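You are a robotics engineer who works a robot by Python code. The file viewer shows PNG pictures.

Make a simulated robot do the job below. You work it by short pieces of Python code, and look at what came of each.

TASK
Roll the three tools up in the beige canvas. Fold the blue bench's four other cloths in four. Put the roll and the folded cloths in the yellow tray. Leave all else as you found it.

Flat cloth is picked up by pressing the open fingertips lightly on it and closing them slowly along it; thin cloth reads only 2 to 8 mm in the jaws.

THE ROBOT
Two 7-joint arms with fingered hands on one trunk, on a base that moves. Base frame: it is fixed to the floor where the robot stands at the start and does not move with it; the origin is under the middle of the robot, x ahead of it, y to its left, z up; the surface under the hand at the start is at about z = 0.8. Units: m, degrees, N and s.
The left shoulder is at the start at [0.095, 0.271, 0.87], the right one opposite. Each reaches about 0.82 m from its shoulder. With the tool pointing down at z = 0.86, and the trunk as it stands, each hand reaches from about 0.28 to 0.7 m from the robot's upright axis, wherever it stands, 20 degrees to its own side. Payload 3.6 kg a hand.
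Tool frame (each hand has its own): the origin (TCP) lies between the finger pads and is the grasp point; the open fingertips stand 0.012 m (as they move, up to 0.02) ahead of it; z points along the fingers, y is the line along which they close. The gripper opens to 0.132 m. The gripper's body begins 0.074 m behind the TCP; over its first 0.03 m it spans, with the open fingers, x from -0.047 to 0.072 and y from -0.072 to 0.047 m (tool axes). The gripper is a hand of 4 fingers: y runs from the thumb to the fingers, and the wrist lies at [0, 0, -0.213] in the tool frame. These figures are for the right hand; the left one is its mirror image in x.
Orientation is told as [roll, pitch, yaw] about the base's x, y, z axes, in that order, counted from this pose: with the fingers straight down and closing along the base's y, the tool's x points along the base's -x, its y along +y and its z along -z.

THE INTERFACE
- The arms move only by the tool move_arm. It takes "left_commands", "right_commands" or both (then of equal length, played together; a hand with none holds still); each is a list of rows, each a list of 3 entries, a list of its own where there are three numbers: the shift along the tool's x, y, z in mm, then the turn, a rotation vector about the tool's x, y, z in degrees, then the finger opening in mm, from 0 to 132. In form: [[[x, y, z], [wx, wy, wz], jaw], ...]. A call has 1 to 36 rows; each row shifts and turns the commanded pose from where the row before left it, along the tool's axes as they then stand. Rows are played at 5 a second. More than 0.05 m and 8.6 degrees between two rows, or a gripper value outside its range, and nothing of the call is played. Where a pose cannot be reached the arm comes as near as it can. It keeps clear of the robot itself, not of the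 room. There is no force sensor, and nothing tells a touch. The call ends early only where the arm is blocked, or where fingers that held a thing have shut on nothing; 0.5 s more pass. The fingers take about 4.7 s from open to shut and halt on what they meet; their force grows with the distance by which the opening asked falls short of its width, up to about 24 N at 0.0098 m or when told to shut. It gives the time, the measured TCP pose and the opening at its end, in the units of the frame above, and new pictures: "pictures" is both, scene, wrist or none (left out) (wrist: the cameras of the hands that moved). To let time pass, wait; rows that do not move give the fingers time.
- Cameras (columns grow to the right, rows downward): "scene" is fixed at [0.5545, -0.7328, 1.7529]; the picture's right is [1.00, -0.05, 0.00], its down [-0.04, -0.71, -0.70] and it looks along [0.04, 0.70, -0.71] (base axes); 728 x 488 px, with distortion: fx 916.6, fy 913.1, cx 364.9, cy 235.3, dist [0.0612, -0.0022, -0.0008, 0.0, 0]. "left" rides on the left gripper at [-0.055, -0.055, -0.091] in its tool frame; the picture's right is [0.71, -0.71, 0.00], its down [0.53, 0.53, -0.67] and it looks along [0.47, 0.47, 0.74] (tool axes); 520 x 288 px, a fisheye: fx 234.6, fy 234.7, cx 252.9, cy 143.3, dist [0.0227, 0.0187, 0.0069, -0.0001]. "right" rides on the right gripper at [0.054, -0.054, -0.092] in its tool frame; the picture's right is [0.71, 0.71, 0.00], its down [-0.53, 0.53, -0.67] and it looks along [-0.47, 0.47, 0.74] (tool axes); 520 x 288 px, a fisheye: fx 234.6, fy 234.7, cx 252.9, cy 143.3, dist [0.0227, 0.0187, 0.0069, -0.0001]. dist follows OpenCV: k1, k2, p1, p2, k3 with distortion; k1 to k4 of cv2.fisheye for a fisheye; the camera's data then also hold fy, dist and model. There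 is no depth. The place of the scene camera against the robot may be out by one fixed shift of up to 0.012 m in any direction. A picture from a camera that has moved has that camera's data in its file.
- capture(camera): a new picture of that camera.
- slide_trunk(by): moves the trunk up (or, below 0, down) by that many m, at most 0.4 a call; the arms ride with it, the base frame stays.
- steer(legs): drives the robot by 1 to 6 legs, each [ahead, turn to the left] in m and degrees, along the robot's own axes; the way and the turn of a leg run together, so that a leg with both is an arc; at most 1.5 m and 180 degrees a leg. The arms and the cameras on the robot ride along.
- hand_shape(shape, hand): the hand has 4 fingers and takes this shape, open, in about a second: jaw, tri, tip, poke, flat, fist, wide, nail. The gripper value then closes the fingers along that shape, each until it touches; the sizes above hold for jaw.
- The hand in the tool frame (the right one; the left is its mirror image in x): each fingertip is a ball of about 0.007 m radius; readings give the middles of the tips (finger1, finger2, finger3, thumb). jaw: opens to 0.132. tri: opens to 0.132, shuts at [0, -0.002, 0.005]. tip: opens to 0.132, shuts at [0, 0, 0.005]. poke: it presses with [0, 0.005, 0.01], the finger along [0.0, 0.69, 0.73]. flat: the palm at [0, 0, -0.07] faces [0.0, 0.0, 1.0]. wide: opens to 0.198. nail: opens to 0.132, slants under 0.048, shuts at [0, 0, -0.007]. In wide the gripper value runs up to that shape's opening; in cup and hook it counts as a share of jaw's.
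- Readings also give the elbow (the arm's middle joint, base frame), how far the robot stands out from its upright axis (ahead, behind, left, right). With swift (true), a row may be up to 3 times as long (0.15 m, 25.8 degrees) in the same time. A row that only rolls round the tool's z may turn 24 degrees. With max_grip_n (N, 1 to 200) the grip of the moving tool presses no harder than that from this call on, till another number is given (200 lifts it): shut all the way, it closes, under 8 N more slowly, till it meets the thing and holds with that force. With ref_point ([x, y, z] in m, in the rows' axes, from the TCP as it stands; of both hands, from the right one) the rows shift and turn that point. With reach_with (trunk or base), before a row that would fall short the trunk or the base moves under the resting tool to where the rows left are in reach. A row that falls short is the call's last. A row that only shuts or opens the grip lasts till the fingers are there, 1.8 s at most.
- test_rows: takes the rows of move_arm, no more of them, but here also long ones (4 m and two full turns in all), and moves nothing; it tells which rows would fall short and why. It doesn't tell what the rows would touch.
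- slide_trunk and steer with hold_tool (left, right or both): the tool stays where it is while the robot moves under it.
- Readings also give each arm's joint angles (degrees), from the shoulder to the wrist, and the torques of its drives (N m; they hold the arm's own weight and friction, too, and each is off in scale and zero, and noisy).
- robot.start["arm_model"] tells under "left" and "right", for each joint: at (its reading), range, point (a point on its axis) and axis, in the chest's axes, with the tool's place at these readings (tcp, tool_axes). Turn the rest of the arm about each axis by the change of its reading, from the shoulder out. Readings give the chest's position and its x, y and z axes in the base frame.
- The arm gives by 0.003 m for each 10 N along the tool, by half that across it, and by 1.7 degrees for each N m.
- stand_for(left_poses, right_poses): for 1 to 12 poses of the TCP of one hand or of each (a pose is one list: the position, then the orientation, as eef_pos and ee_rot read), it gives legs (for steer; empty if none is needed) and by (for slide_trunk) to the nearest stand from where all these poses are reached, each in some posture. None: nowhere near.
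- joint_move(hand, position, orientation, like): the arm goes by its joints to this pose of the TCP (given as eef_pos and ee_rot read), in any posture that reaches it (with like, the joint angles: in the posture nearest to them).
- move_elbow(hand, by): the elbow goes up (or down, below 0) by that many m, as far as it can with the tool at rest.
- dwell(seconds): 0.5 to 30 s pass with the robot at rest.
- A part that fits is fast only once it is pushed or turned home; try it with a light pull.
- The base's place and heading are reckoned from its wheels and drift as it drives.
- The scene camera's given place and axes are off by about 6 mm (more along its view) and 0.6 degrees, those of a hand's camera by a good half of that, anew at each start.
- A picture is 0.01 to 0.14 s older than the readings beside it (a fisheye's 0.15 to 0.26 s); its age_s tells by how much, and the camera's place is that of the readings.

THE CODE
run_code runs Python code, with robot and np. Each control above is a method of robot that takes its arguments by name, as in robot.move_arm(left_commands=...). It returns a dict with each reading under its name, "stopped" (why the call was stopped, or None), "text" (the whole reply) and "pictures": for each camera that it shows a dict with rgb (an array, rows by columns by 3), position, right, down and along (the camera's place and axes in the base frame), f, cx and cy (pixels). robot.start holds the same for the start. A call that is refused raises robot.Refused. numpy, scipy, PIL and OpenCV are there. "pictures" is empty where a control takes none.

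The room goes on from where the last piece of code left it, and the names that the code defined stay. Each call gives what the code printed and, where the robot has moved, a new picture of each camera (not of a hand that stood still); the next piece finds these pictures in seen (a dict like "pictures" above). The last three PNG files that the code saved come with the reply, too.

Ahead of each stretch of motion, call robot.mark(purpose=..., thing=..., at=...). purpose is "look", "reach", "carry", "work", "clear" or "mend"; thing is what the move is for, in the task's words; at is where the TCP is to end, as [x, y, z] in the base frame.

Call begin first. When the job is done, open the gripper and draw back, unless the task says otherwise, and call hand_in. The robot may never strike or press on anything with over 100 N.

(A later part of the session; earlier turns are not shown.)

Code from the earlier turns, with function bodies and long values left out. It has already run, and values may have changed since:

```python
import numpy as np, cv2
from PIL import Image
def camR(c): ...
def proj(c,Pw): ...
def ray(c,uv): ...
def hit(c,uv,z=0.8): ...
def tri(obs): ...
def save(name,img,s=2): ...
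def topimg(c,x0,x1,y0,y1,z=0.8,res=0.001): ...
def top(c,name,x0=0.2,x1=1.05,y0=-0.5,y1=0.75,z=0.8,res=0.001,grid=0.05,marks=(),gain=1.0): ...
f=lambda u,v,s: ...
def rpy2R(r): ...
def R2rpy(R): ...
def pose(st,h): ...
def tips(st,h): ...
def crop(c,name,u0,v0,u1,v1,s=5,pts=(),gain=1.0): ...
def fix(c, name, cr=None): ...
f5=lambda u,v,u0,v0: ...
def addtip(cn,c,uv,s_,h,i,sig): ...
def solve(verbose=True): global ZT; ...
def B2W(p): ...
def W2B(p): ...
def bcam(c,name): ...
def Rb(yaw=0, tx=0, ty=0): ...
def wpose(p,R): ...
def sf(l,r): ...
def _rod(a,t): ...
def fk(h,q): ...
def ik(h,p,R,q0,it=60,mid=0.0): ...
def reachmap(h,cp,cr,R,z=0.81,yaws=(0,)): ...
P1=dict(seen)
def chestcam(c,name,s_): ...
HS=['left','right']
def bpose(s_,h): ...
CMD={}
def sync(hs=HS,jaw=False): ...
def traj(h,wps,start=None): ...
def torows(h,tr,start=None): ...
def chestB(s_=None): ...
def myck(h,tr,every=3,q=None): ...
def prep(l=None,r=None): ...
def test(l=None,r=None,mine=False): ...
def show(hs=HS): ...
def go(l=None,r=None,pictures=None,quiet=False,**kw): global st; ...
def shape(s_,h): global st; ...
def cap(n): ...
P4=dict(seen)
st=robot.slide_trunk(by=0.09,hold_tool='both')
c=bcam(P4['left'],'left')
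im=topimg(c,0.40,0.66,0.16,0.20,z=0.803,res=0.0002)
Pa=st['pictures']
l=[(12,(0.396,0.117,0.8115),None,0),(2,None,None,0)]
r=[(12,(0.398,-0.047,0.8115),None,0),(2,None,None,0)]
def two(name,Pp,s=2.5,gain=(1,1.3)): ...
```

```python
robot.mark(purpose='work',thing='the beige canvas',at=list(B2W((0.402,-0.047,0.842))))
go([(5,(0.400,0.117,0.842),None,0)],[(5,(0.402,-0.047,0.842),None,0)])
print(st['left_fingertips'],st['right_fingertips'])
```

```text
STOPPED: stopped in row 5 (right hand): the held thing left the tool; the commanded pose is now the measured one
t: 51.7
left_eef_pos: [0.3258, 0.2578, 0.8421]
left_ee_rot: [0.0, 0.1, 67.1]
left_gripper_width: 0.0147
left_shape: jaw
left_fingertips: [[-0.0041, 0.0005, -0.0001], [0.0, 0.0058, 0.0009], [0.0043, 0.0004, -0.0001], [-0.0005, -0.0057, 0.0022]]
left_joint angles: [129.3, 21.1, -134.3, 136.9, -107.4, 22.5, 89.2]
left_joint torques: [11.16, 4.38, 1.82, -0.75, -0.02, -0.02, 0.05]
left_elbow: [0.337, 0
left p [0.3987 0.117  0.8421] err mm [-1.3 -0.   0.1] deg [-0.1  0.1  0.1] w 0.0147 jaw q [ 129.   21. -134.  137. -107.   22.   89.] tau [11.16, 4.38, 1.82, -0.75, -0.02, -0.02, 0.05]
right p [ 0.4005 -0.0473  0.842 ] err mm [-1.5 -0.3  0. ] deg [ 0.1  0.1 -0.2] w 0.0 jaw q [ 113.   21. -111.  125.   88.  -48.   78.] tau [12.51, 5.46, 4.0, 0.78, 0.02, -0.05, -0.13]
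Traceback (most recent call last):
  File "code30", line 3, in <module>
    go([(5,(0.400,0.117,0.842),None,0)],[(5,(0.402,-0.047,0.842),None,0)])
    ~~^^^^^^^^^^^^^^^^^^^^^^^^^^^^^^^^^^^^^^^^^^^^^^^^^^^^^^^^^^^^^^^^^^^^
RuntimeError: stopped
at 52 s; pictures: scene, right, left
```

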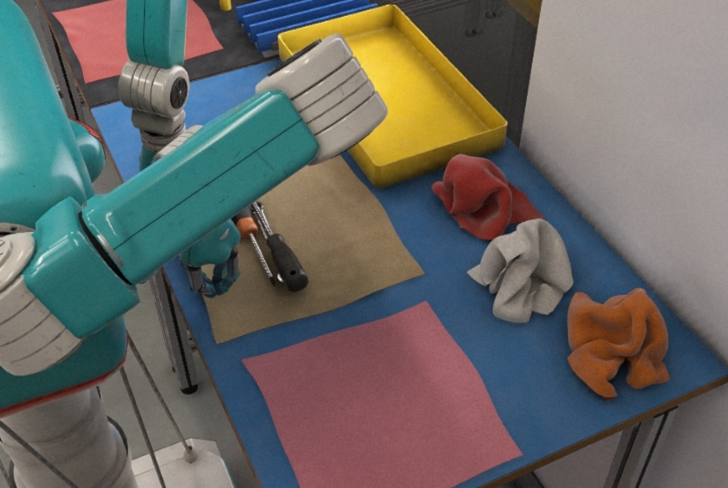

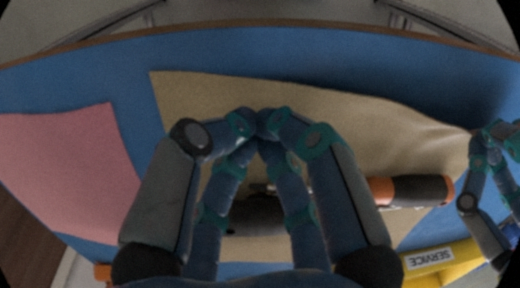

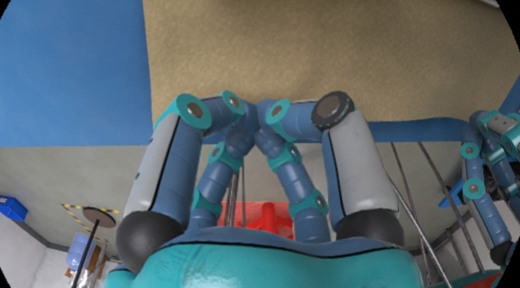

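```python
crop(fix(seen['left'],'left'),'a.png',120,0,520,220,4)
crop(fix(seen['right'],'right'),'b.png',320,40,520,220,7,gain=1.4)
print(st['left_fingertips'],st['right_fingertips'])
```

```text
[[-0.0041, 0.0005, -0.0001], [0.0, 0.0058, 0.0009], [0.0043, 0.0004, -0.0001], [-0.0005, -0.0057, 0.0022]] [[0.0059, 0.0005, 0.0065], [0.0001, 0.0079, 0.0066], [-0.0055, 0.0003, 0.0058], [-0.0001, -0.0081, 0.0058]]
at 52 s; pictures: a.png, b.png
```

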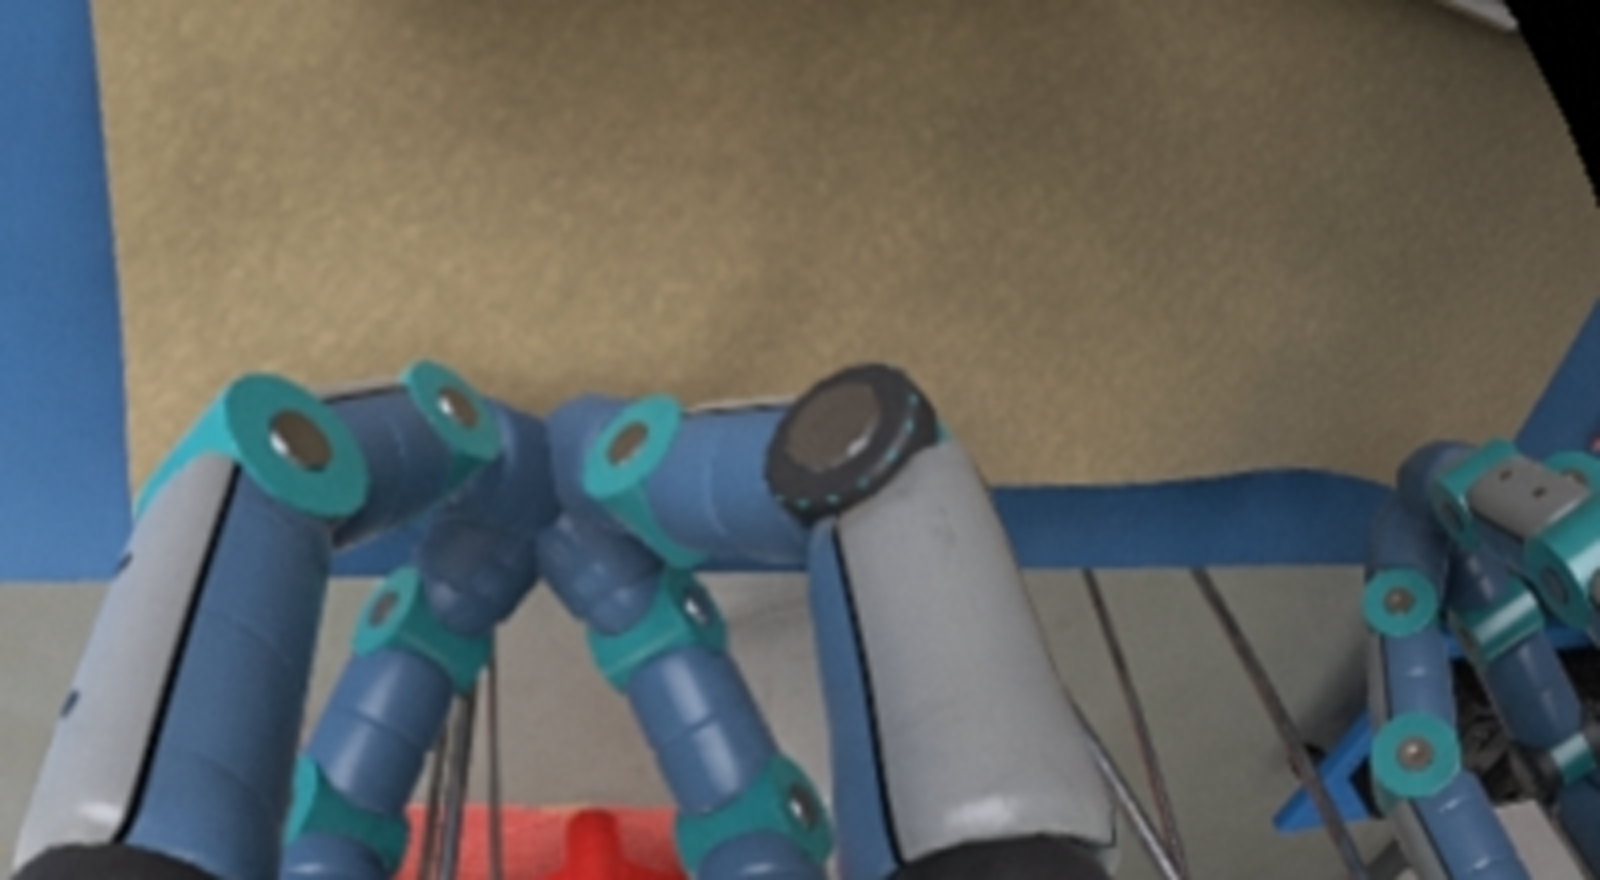

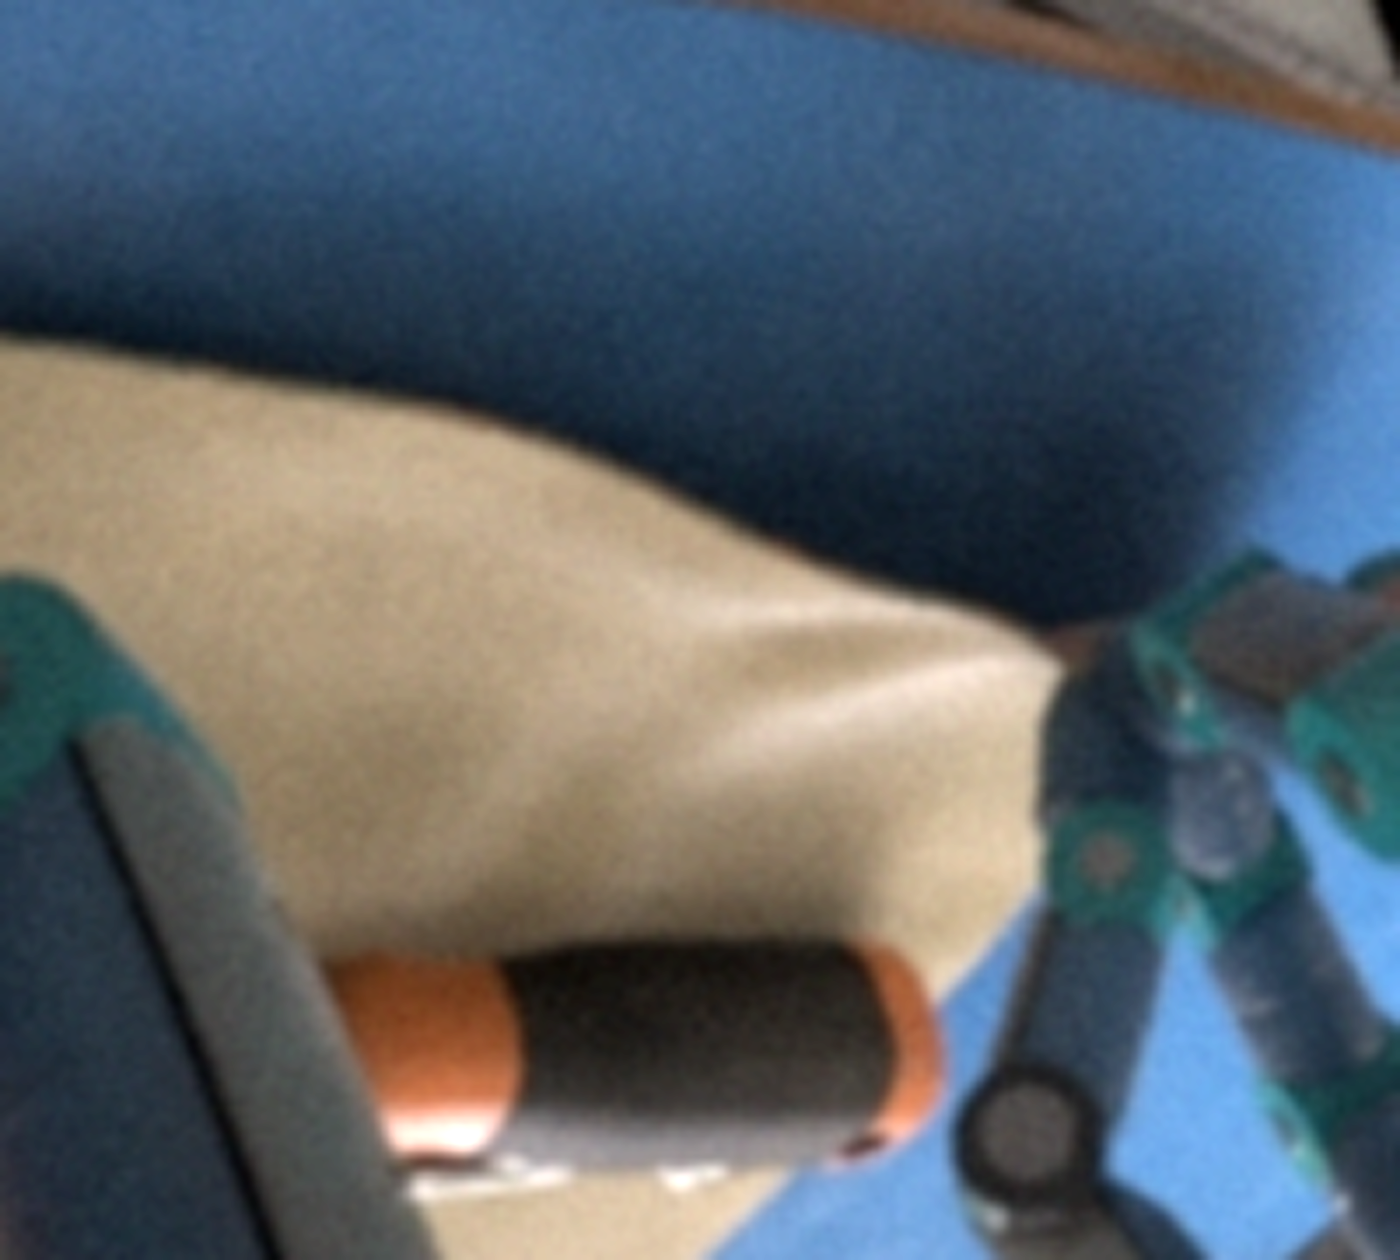

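```python
robot.mark(purpose='mend',thing='the beige canvas',at=list(B2W((0.398,-0.055,0.809))))
CMD['right'][1]=Rb(-45); CMD['left'][1]=Rb(45)
sync(); 
r=[(10,(0.394,-0.060,0.820),Rb(-45),56),(2,(0.394,-0.060,0.809),None,None)]
go(None,r)
r=[(6,(0.397,-0.058,0.809),None,24)]
go(None,r,pictures='wrist'); Pa=st['pictures']; print(st['right_fingertips'])
r=[(5,(0.399,-0.056,0.809),None,0),(1,None,None,0)]
go(None,r); print(st['right_fingertips'])
crop(Pa['right'],'a.png',120,40,520,220,4,gain=1.4)
```

```text
t 54.7
right p [ 0.3938 -0.0595  0.8135] err mm [-0.2  0.5  4.5] deg [ 0.2 -0.4 -0.2] w 0.0561 jaw q [ 110.   19. -114.  126.   79.  -47.   83.] tau [9.92, 2.58, 1.92, 1.46, 0.04, 0.23, -0.1]
t 57.4
right p [ 0.3956 -0.0583  0.8115] err mm [-1.4 -0.3  2.5] deg [-0.1  0.2 -0.2] w 0.0222 jaw q [ 109.   19. -114.  125.   81.  -47.   81.] tau [10.88, 4.28, 2.81, -0.07, -0.31, 0.2, -0.11]
[[0.0105, -0.0002, 0.0035], [0.0007, 0.011, 0.0029], [-0.011, -0.0002, 0.0034], [0.0004, -0.016, 0.0025]]
t 59.3
right p [ 0.398  -0.0558  0.8098] err mm [-1.   0.2  0.8] deg [ 0.1  0.1 -0.2] w 0.0156 jaw q [ 109.   19. -114.  124.   81.  -47.   81.] tau [12.2, 4.53, 3.57, 0.59, -0.23, 0.01, -0.09]
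[[0.0051, 0.0004, -0.0002], [0.0004, 0.0062, 0.0005], [-0.004, 0.0002, 0.0], [-0.0001, -0.0066, 0.0006]]
at 59 s; pictures: scene, right, a.png
```

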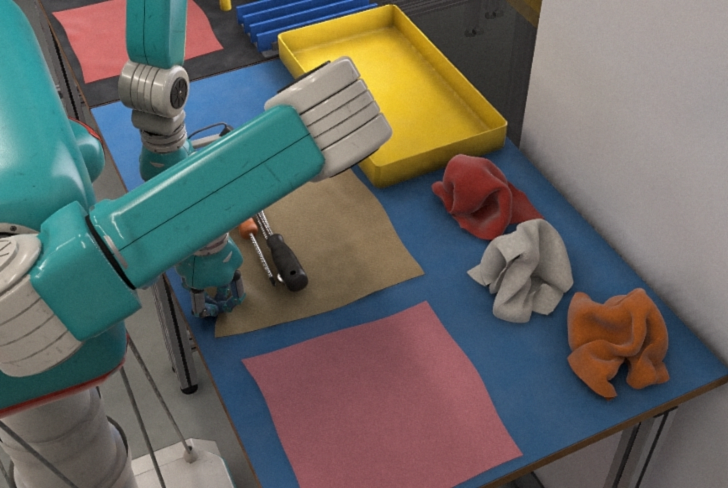

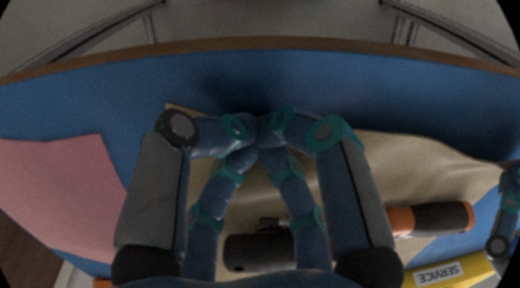

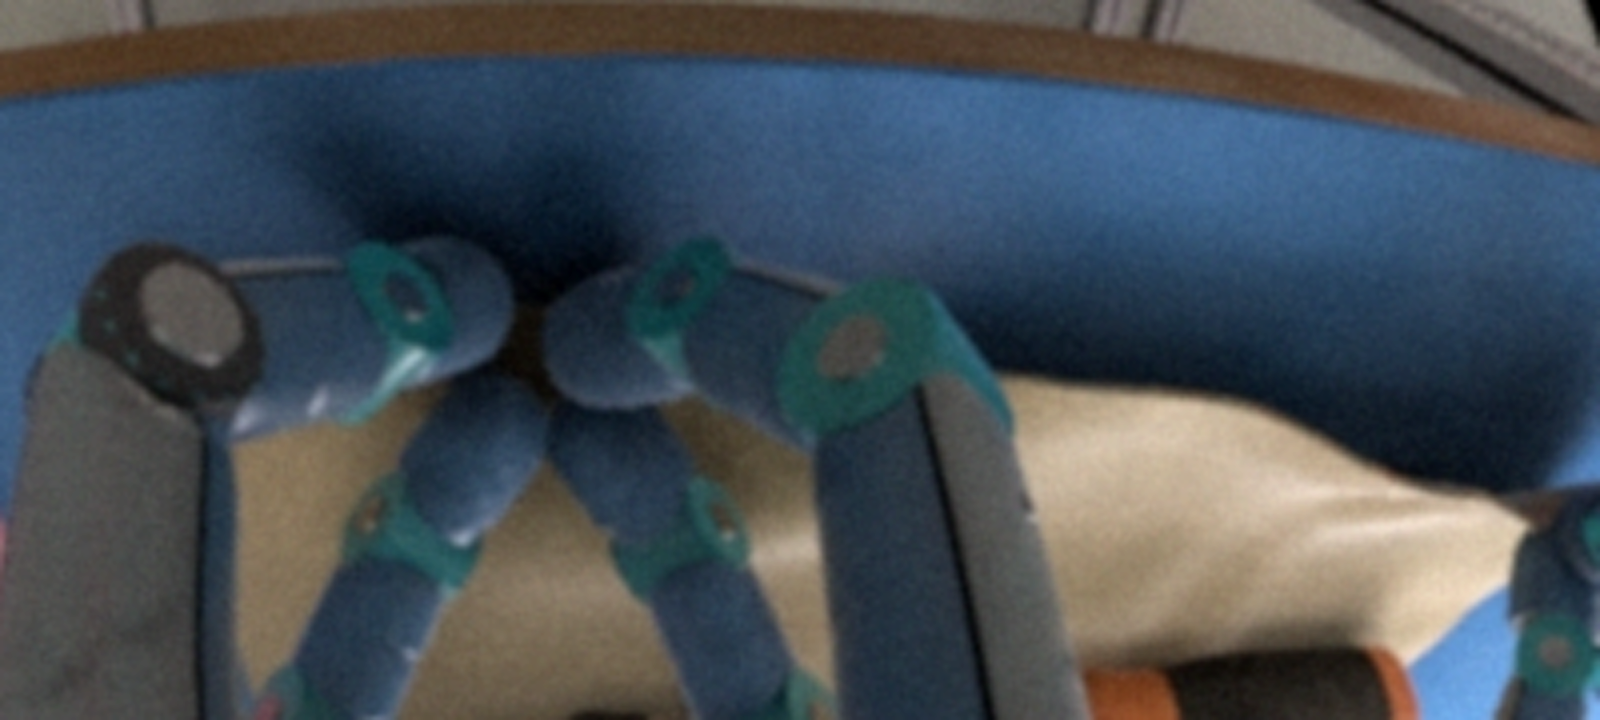

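```python
robot.mark(purpose='work',thing='the beige canvas',at=list(B2W((0.540,-0.056,0.848))))
l=[(5,(0.402,0.117,0.846),Rb(45),0),(5,(0.436,0.117,0.876),Rb(45,-6),0),(4,(0.472,0.118,0.882),Rb(45,-14),0),(4,(0.508,0.119,0.871),Rb(45,-23),0),(4,(0.533,0.120,0.850),Rb(45,-30),0)]
r=[(5,(0.405,-0.056,0.842),Rb(-45),0),(5,(0.438,-0.056,0.876),Rb(-45,-6),0),(4,(0.476,-0.056,0.884),Rb(-45,-14),0),(4,(0.513,-0.056,0.874),Rb(-45,-23),0),(4,(0.540,-0.056,0.852),Rb(-45,-30),0)]
test(l,r)
go(l,r)
```

```text
left rows 22 max step 11.3 mm 2.3 deg
right rows 22 max step 10.7 mm 2.3 deg
every row is in reach
left fingertips at the last pose, as now bent (base frame): [[0.45, 0.314, 0.848], [0.444, 0.313, 0.851], [0.448, 0.306, 0.851], [0.454, 0.307, 0.846]]
right fingertips at the last pose, as now bent (base frame): [[0.517, 0.153, 0.853], [0.522, 0.156, 0.849], [0.524, 0.149, 0.85], [0.518, 0.144, 0.853]]
STOPPED: stopped in row 5 (right hand): the held thing left the tool; the commanded pose is now the measured one
t: 60.6
left_eef_pos: [0.3289, 0.2591, 0.8458]
left_ee_rot: [-0.1, 0.1, 67.1]
left_gripper_width: 0.0147
left_shape: jaw
left_fingertips: [[-0.0041, 0.0005, -0.0001], [0.0, 0.0058, 0.0009], [0.0043, 0.0004, -0.0001], [-0.0005, -0.0057, 0.0022]]
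left_joint angles: [130.5, 21.2, -135.0, 136.6, -105.2, 21.2, 87.0]
left_joint torques: [10.71, 3.84, 1.46, -1.15, -0.07, 0.02, 0.07]
left_elbow: [0.334, 0
left p [0.402  0.117  0.8458] err mm [-131.    -3.    -4.2] deg [ -0.1 -30.    0.1] w 0.0147 jaw q [ 130.   21. -135.  137. -105.   21.   87.] tau [10.71, 3.84, 1.46, -1.15, -0.07, 0.02, 0.07]
right p [ 0.4041 -0.0558  0.8404] err mm [-135.9    0.2  -11.6] deg [  0.  -29.9  -0.1] w 0.0 jaw q [ 112.   22. -111.  126.   86.  -48.   77.] tau [12.2, 5.31, 4.02, 0.07, 0.06, -0.09, -0.18]
Traceback (most recent call last):
  File "code33", line 6, in <module>
    go(l,r)
    ~~^^^^^
RuntimeError: stopped
at 61 s; pictures: scene, right, left
```

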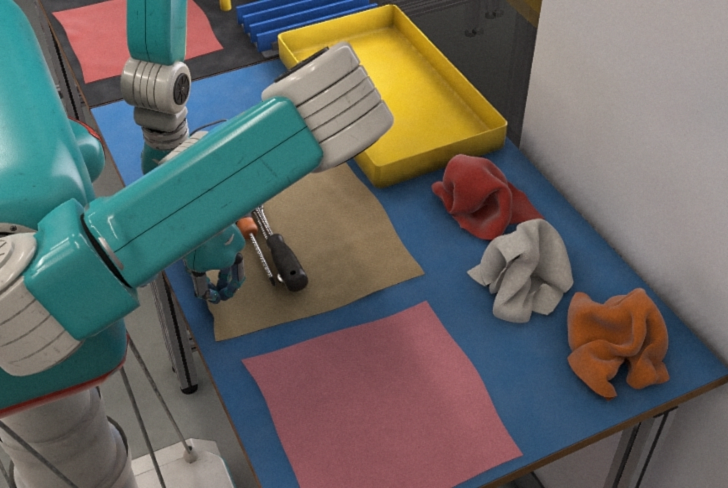

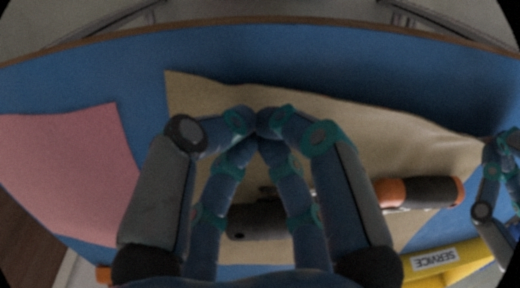

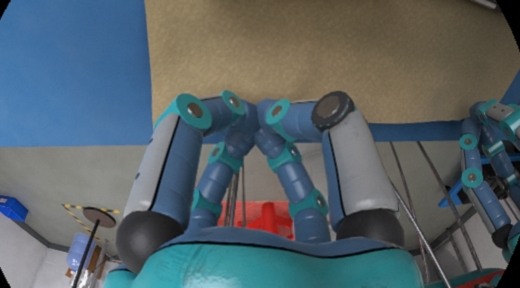

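```python
robot.mark(purpose='work',thing='the beige canvas',at=list(B2W((0.46,0.115,0.881))))
l=[(5,(0.430,0.116,0.872),Rb(45,-4),0),(5,(0.466,0.115,0.882),Rb(45,-10),0)]
r=[(5,(0.400,-0.075,0.875),Rb(-45),25),(5,(0.400,-0.085,0.895),Rb(-45),52)]
go(l,r)
two('a.png',{h:cap(h) for h in HS})
```

```text
t 63.1
left p [0.4662 0.1148 0.8818] err mm [ 0.2 -0.2 -0.2] deg [-0.  0. -0.] w 0.0147 jaw q [ 120.   38. -124.  120.  -60.   42.   30.] tau [13.39, 3.29, 3.21, -1.59, -0.01, 0.04, 0.13]
right p [ 0.4006 -0.0847  0.895 ] err mm [0.6 0.3 0. ] deg [ 0.1  0.1 -0.1] w 0.0513 jaw q [ 118.   32. -108.  133.   93.  -50.   72.] tau [11.58, 3.93, 3.39, 0.03, -0.04, -0.03, -0.08]
at 63 s; pictures: scene, right, left, a.png
```

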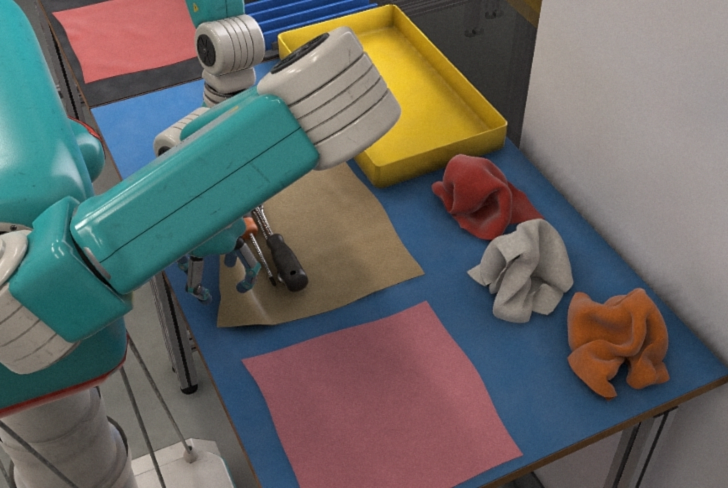

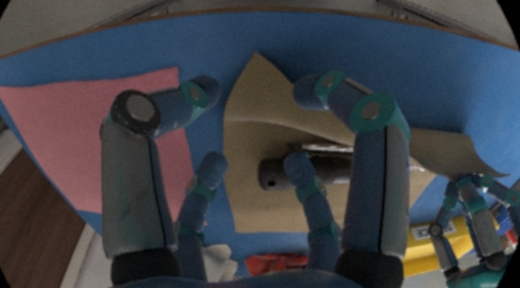

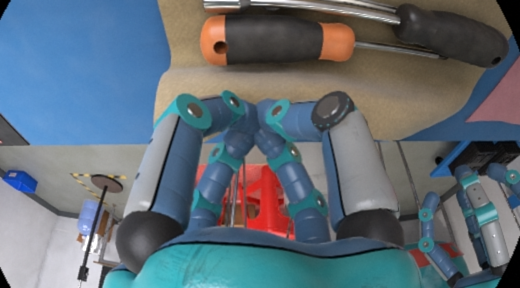

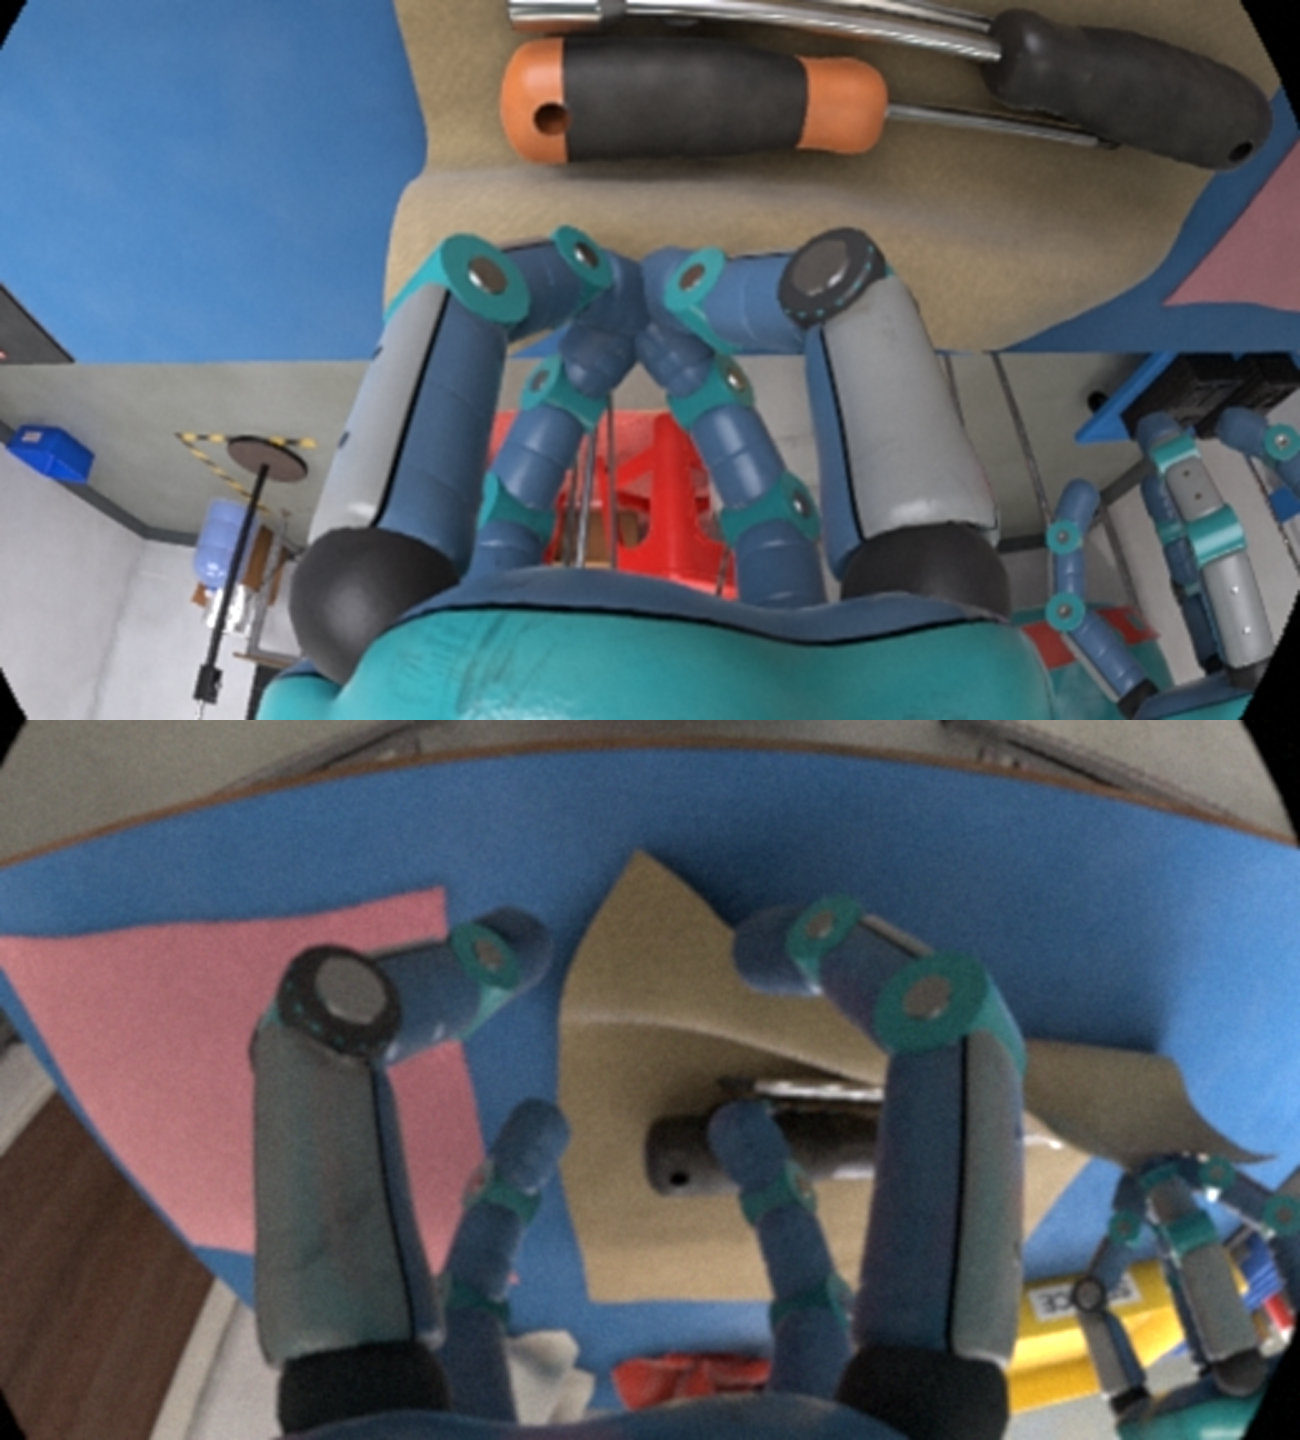

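```python
cs,cl,cr_=cap('scene'),cap('left'),cap('right')
crop(cs,'a.png',170,230,330,350,8)
def epi(c1,uv,c2,zs=np.arange(0.80,0.885,0.01)):
    return [hit(c1,uv,z) for z in zs]
print(tri([(cs,(218,326)),(cr_,f(640,130,2.5))]))
pts=[]
for uv in [(1160,280),(1100,310),(1040,335),(990,350)]:
    pts+=epi(cl,f(*uv,2.5),cr_)
    print(uv,np.round(np.array(epi(cl,f(*uv,2.5),cr_))[[0,2,4,6]],3).tolist())
crop(cr_,'b.png',180,20,520,220,4,pts,gain=1.3)
```

```text
(array([ 0.3897, -0.0846,  0.801 ]), [0.0005034354944777945, 0.000507212430128549])
(1160, 280) [[0.41, -0.139, 0.8], [0.428, -0.107, 0.82], [0.446, -0.075, 0.84], [0.464, -0.044, 0.86]]
(1100, 310) [[0.386, -0.113, 0.8], [0.407, -0.084, 0.82], [0.428, -0.056, 0.84], [0.449, -0.027, 0.86]]
(1040, 335) [[0.366, -0.085, 0.8], [0.39, -0.06, 0.82], [0.413, -0.035, 0.84], [0.436, -0.01, 0.86]]
(990, 350) [[0.354, -0.06, 0.8], [0.379, -0.038, 0.82], [0.404, -0.016, 0.84], [0.428, 0.006, 0.86]]
at 63 s; pictures: a.png, b.png
```

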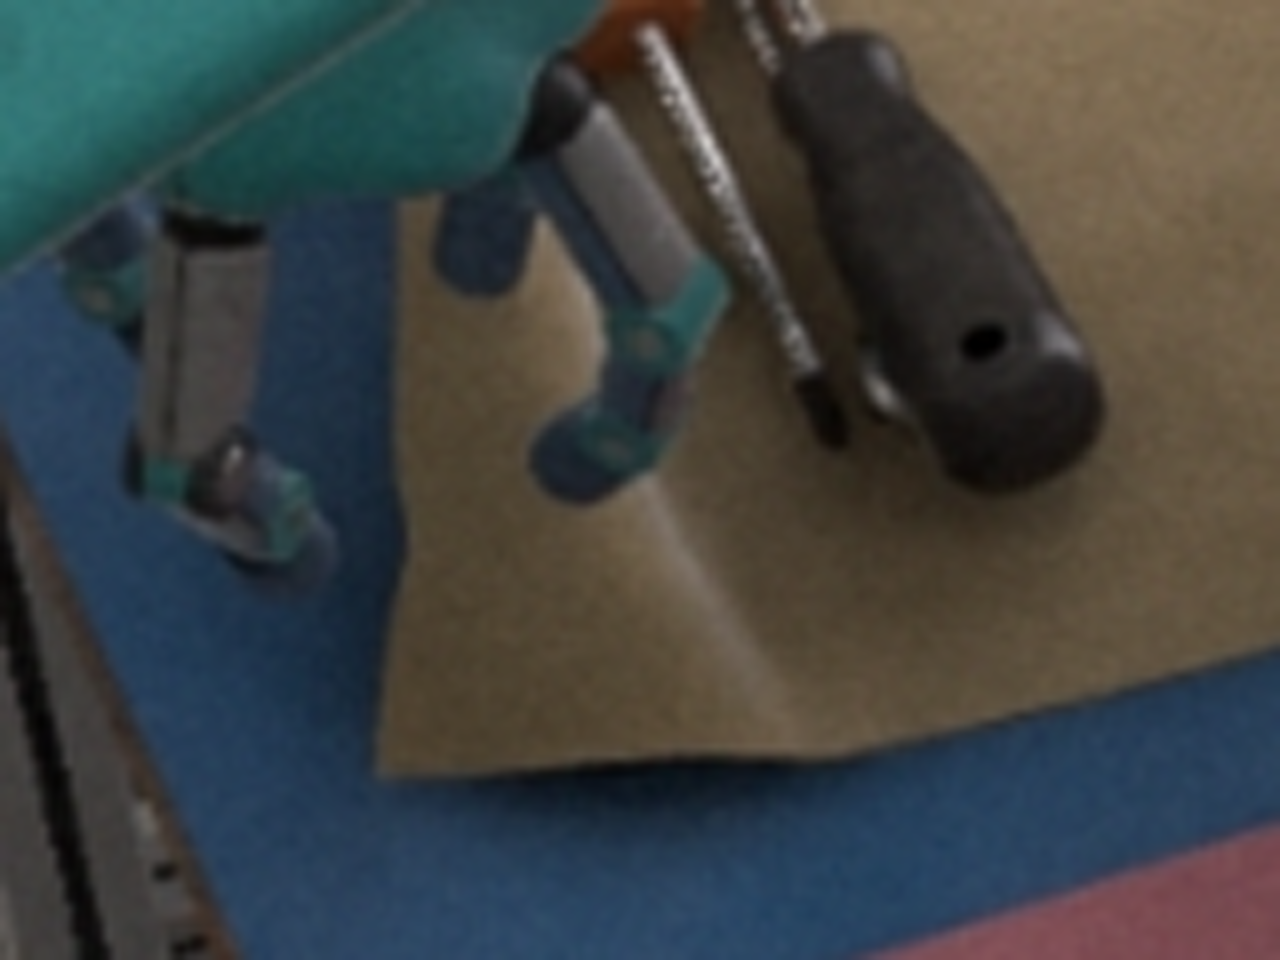

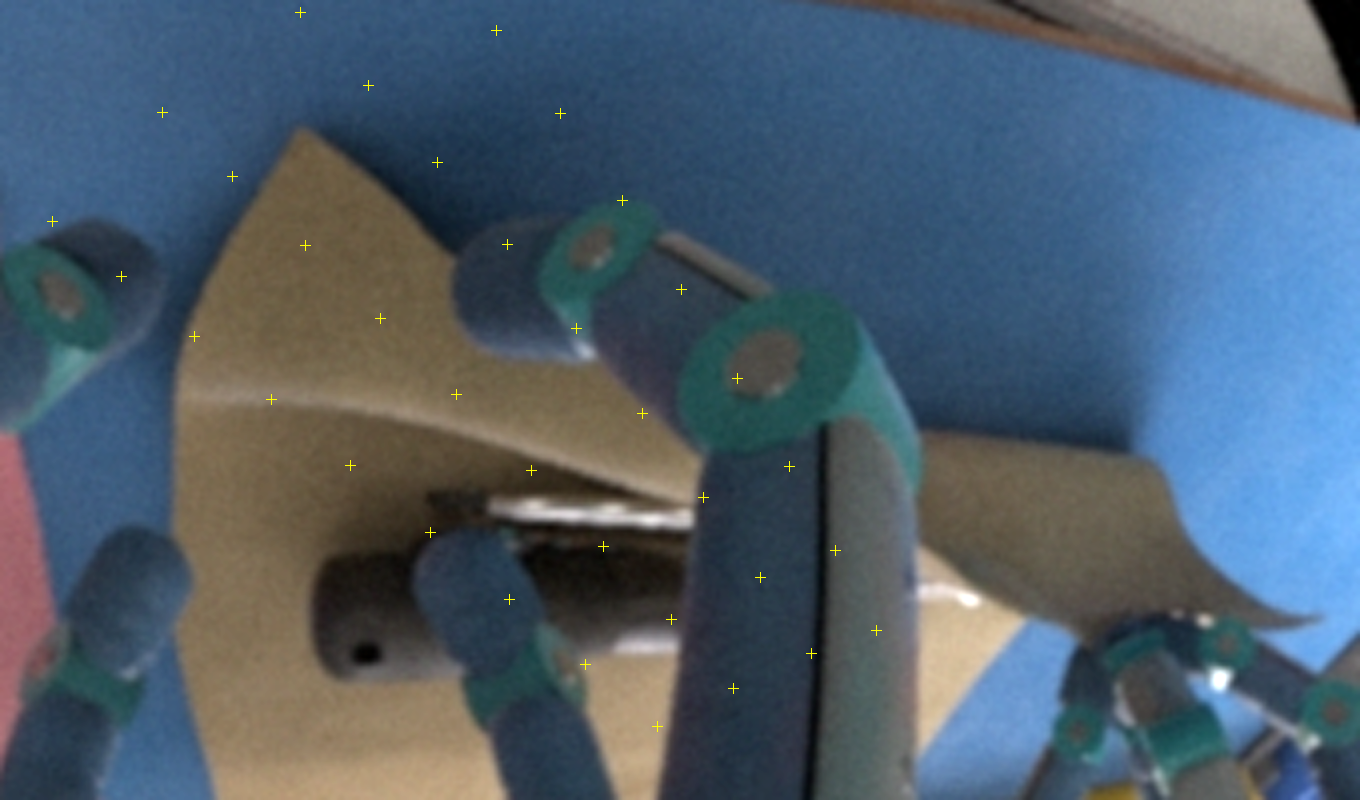

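```python
robot.mark(purpose='reach',thing='the beige canvas',at=list(B2W((0.416,-0.03,0.818))))
r=[(6,(0.404,-0.035,0.85),Rb(-45,10),52),(4,(0.408,-0.032,0.8185),None,None)]
test(None,r)
go(None,r,pictures='wrist'); Pa=st['pictures']; la=cap('left')
go(None,[(10,(0.420,-0.030,0.8165),None,0),(1,None,None,0)],max_grip_n=12); print(st['right_fingertips'])
two('a.png',{'left':la,'right':Pa['right']},2)
```

```text
right rows 10 max step 13.7 mm 2.0 deg
every row is in reach
right fingertips at the last pose, as now bent (base frame): [[0.361, 0.137, 0.809], [0.404, 0.154, 0.817], [0.421, 0.111, 0.817], [0.379, 0.093, 0.809]]
t 65.7
right p [ 0.4085 -0.0316  0.8184] err mm [ 0.5  0.4 -0.1] deg [-0.1  0.3 -0.1] w 0.0517 jaw q [ 113.   12. -112.  124.   73.  -52.   93.] tau [11.56, 5.34, 3.5, 0.67, -0.15, -0.03, -0.07]
t 69.9
right p [ 0.419  -0.0302  0.8181] err mm [-1.  -0.2  1.6] deg [-0.1  0.3 -0.1] w 0.0 jaw q [ 113.   13. -113.  122.   75.  -51.   90.] tau [11.03, 5.54, 2.61, 0.08, -0.27, -0.04, -0.13]
[[0.0041, 0.0004, 0.0089], [0.0002, 0.0071, 0.0102], [-0.0051, -0.0002, 0.009], [-0.0001, -0.0061, 0.0075]]
at 70 s; pictures: scene, right, a.png
```

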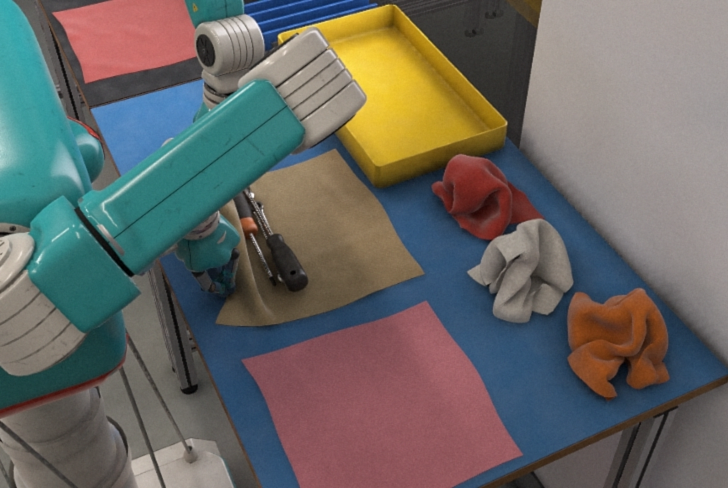

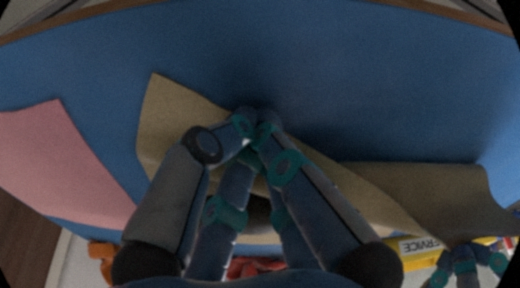

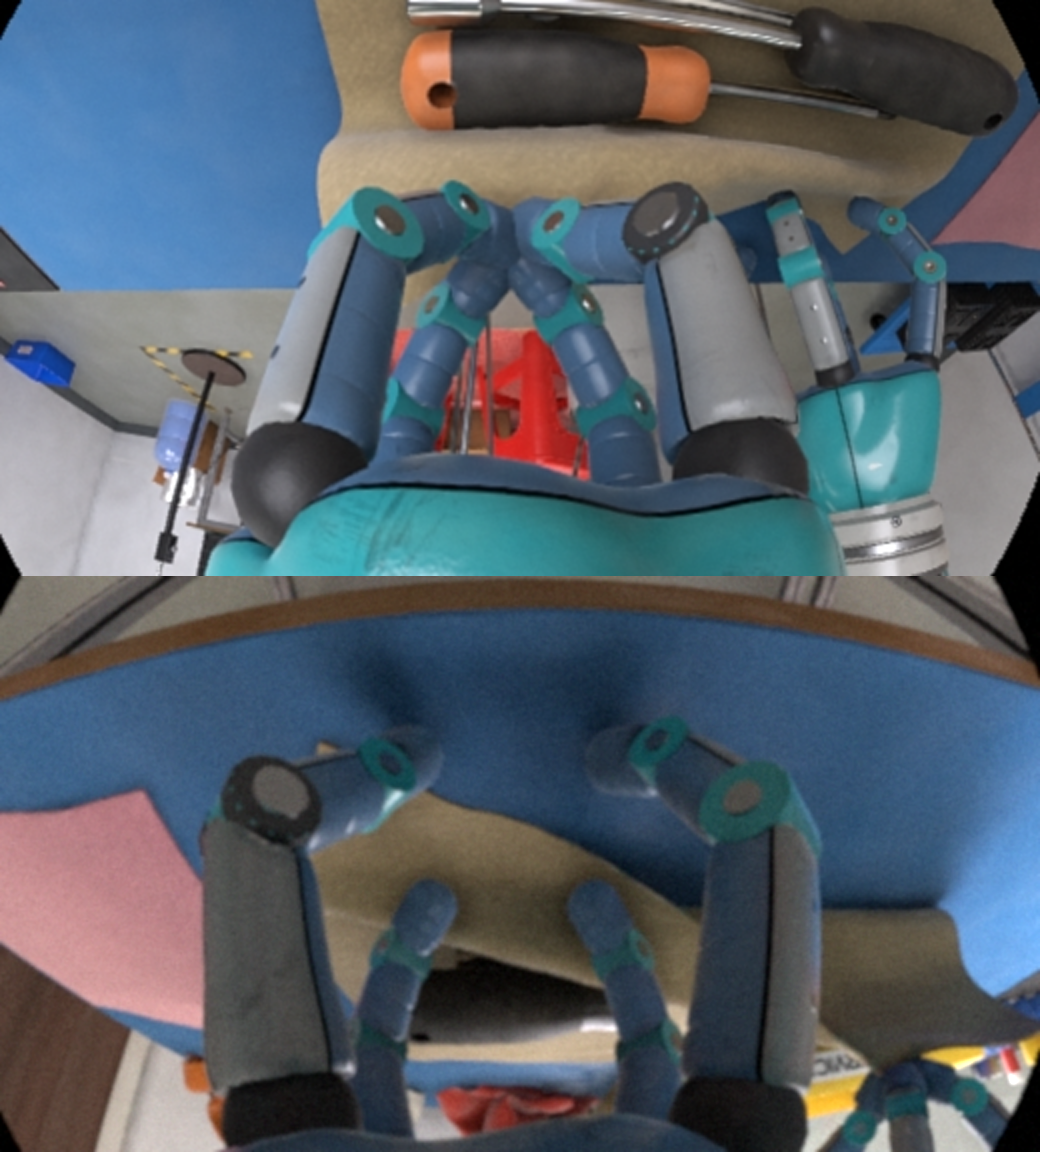

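```python
crop(seen['right'],'a.png',130,50,400,240,5,gain=1.6)
crop(cap('left'),'b.png',320,50,520,200,6,gain=1.2)
```

```text
at 70 s; pictures: a.png, b.png
```

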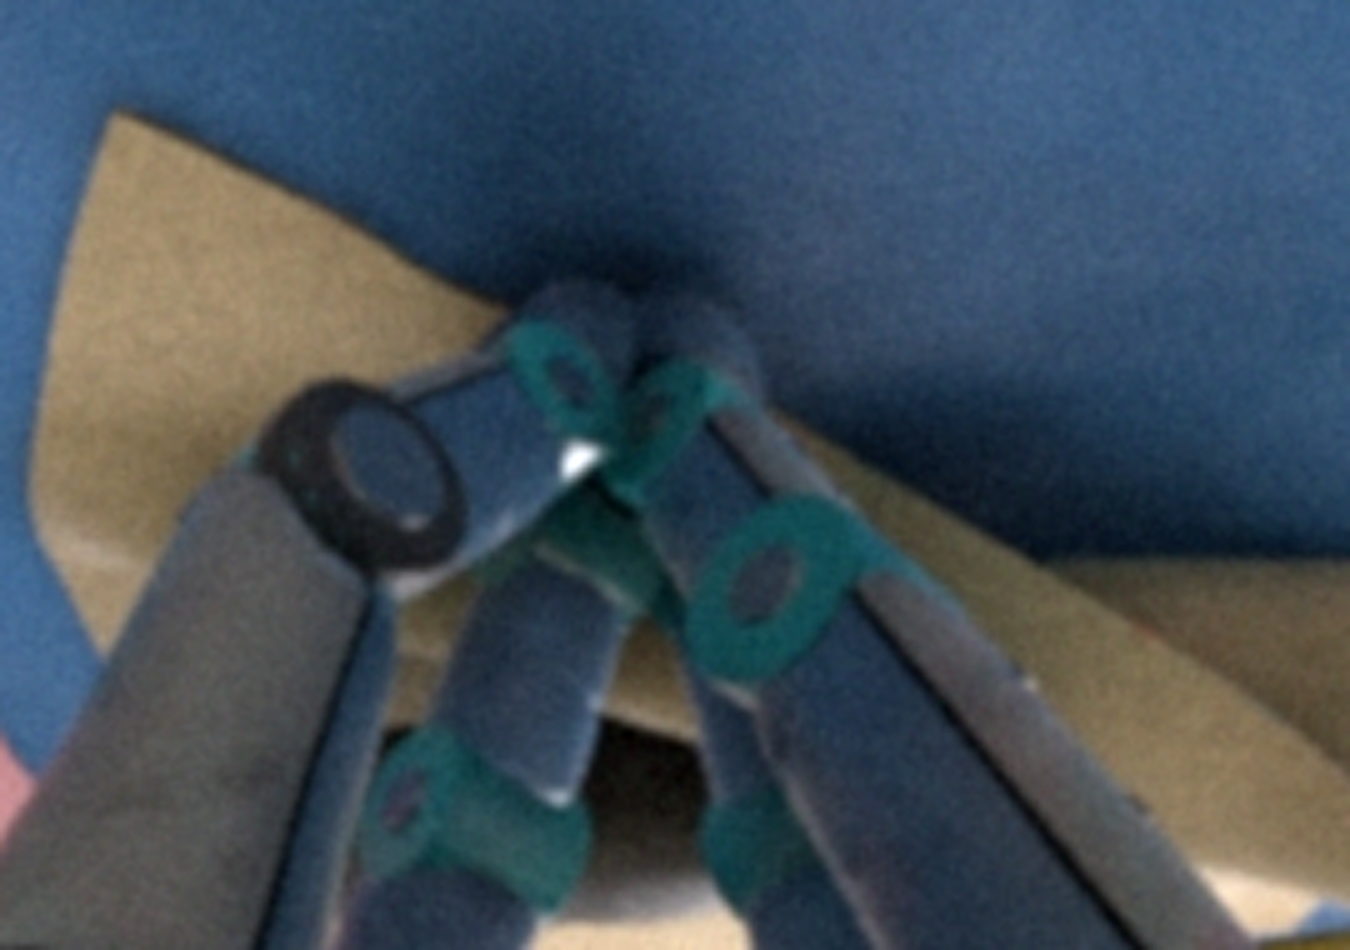

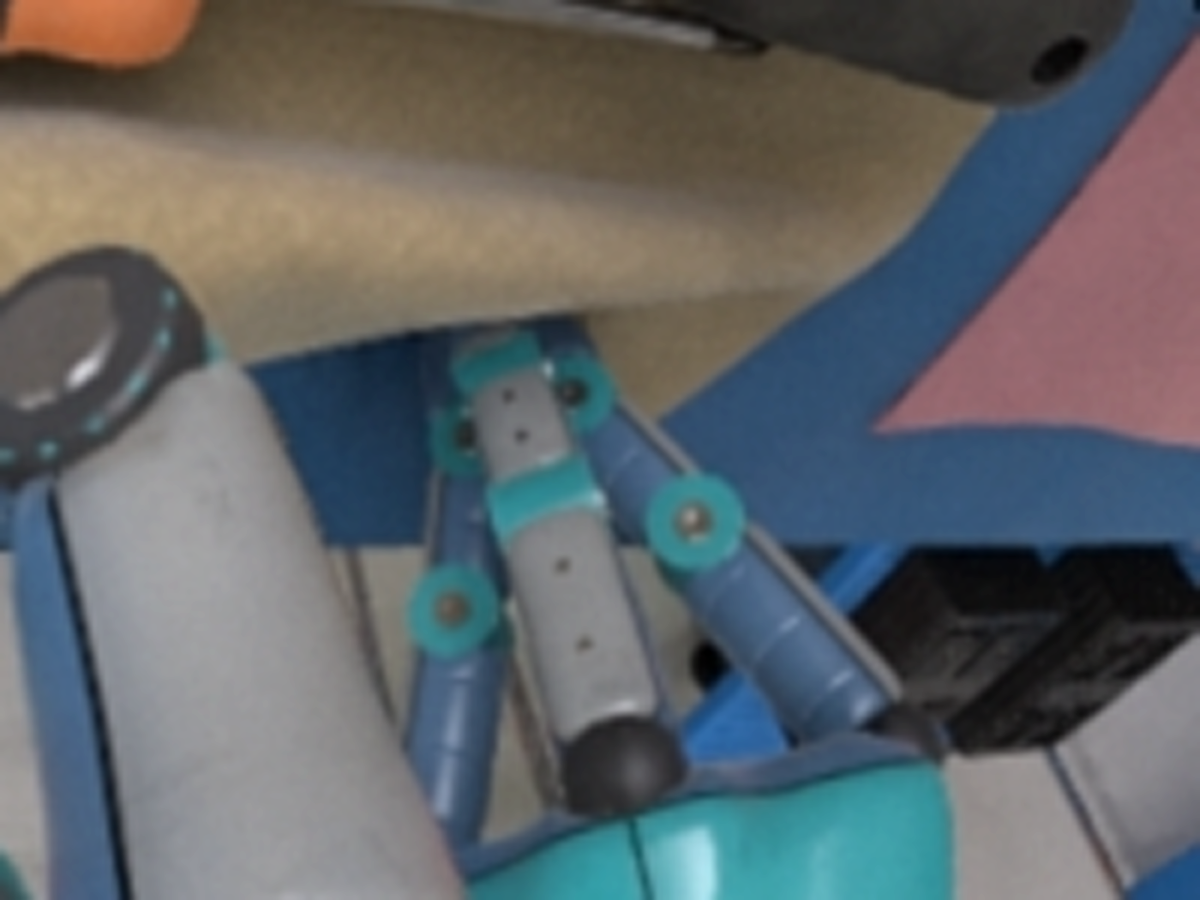

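```python
robot.mark(purpose='work',thing='the beige canvas',at=list(B2W((0.466,-0.05,0.882))))
r=[(5,(0.428,-0.040,0.858),Rb(-45,2),0),(5,(0.466,-0.050,0.882),Rb(-45,-10),0)]
go(None,r); print(st['right_fingertips'])
two('a.png',{h:cap(h) for h in HS})
```

```text
t 72.6
right p [ 0.4663 -0.05    0.8821] err mm [ 0.3 -0.   0.1] deg [0.2 0.  0. ] w 0.0 jaw q [ 108.   30. -104.  110.  112.  -57.   43.] tau [13.91, 4.69, 4.56, 0.0, -0.02, 0.07, -0.05]
[[0.0059, 0.0, 0.0075], [-0.0007, 0.0068, 0.0069], [-0.0072, -0.0009, 0.0075], [0.0006, -0.0064, 0.0062]]
at 73 s; pictures: scene, right, a.png
```

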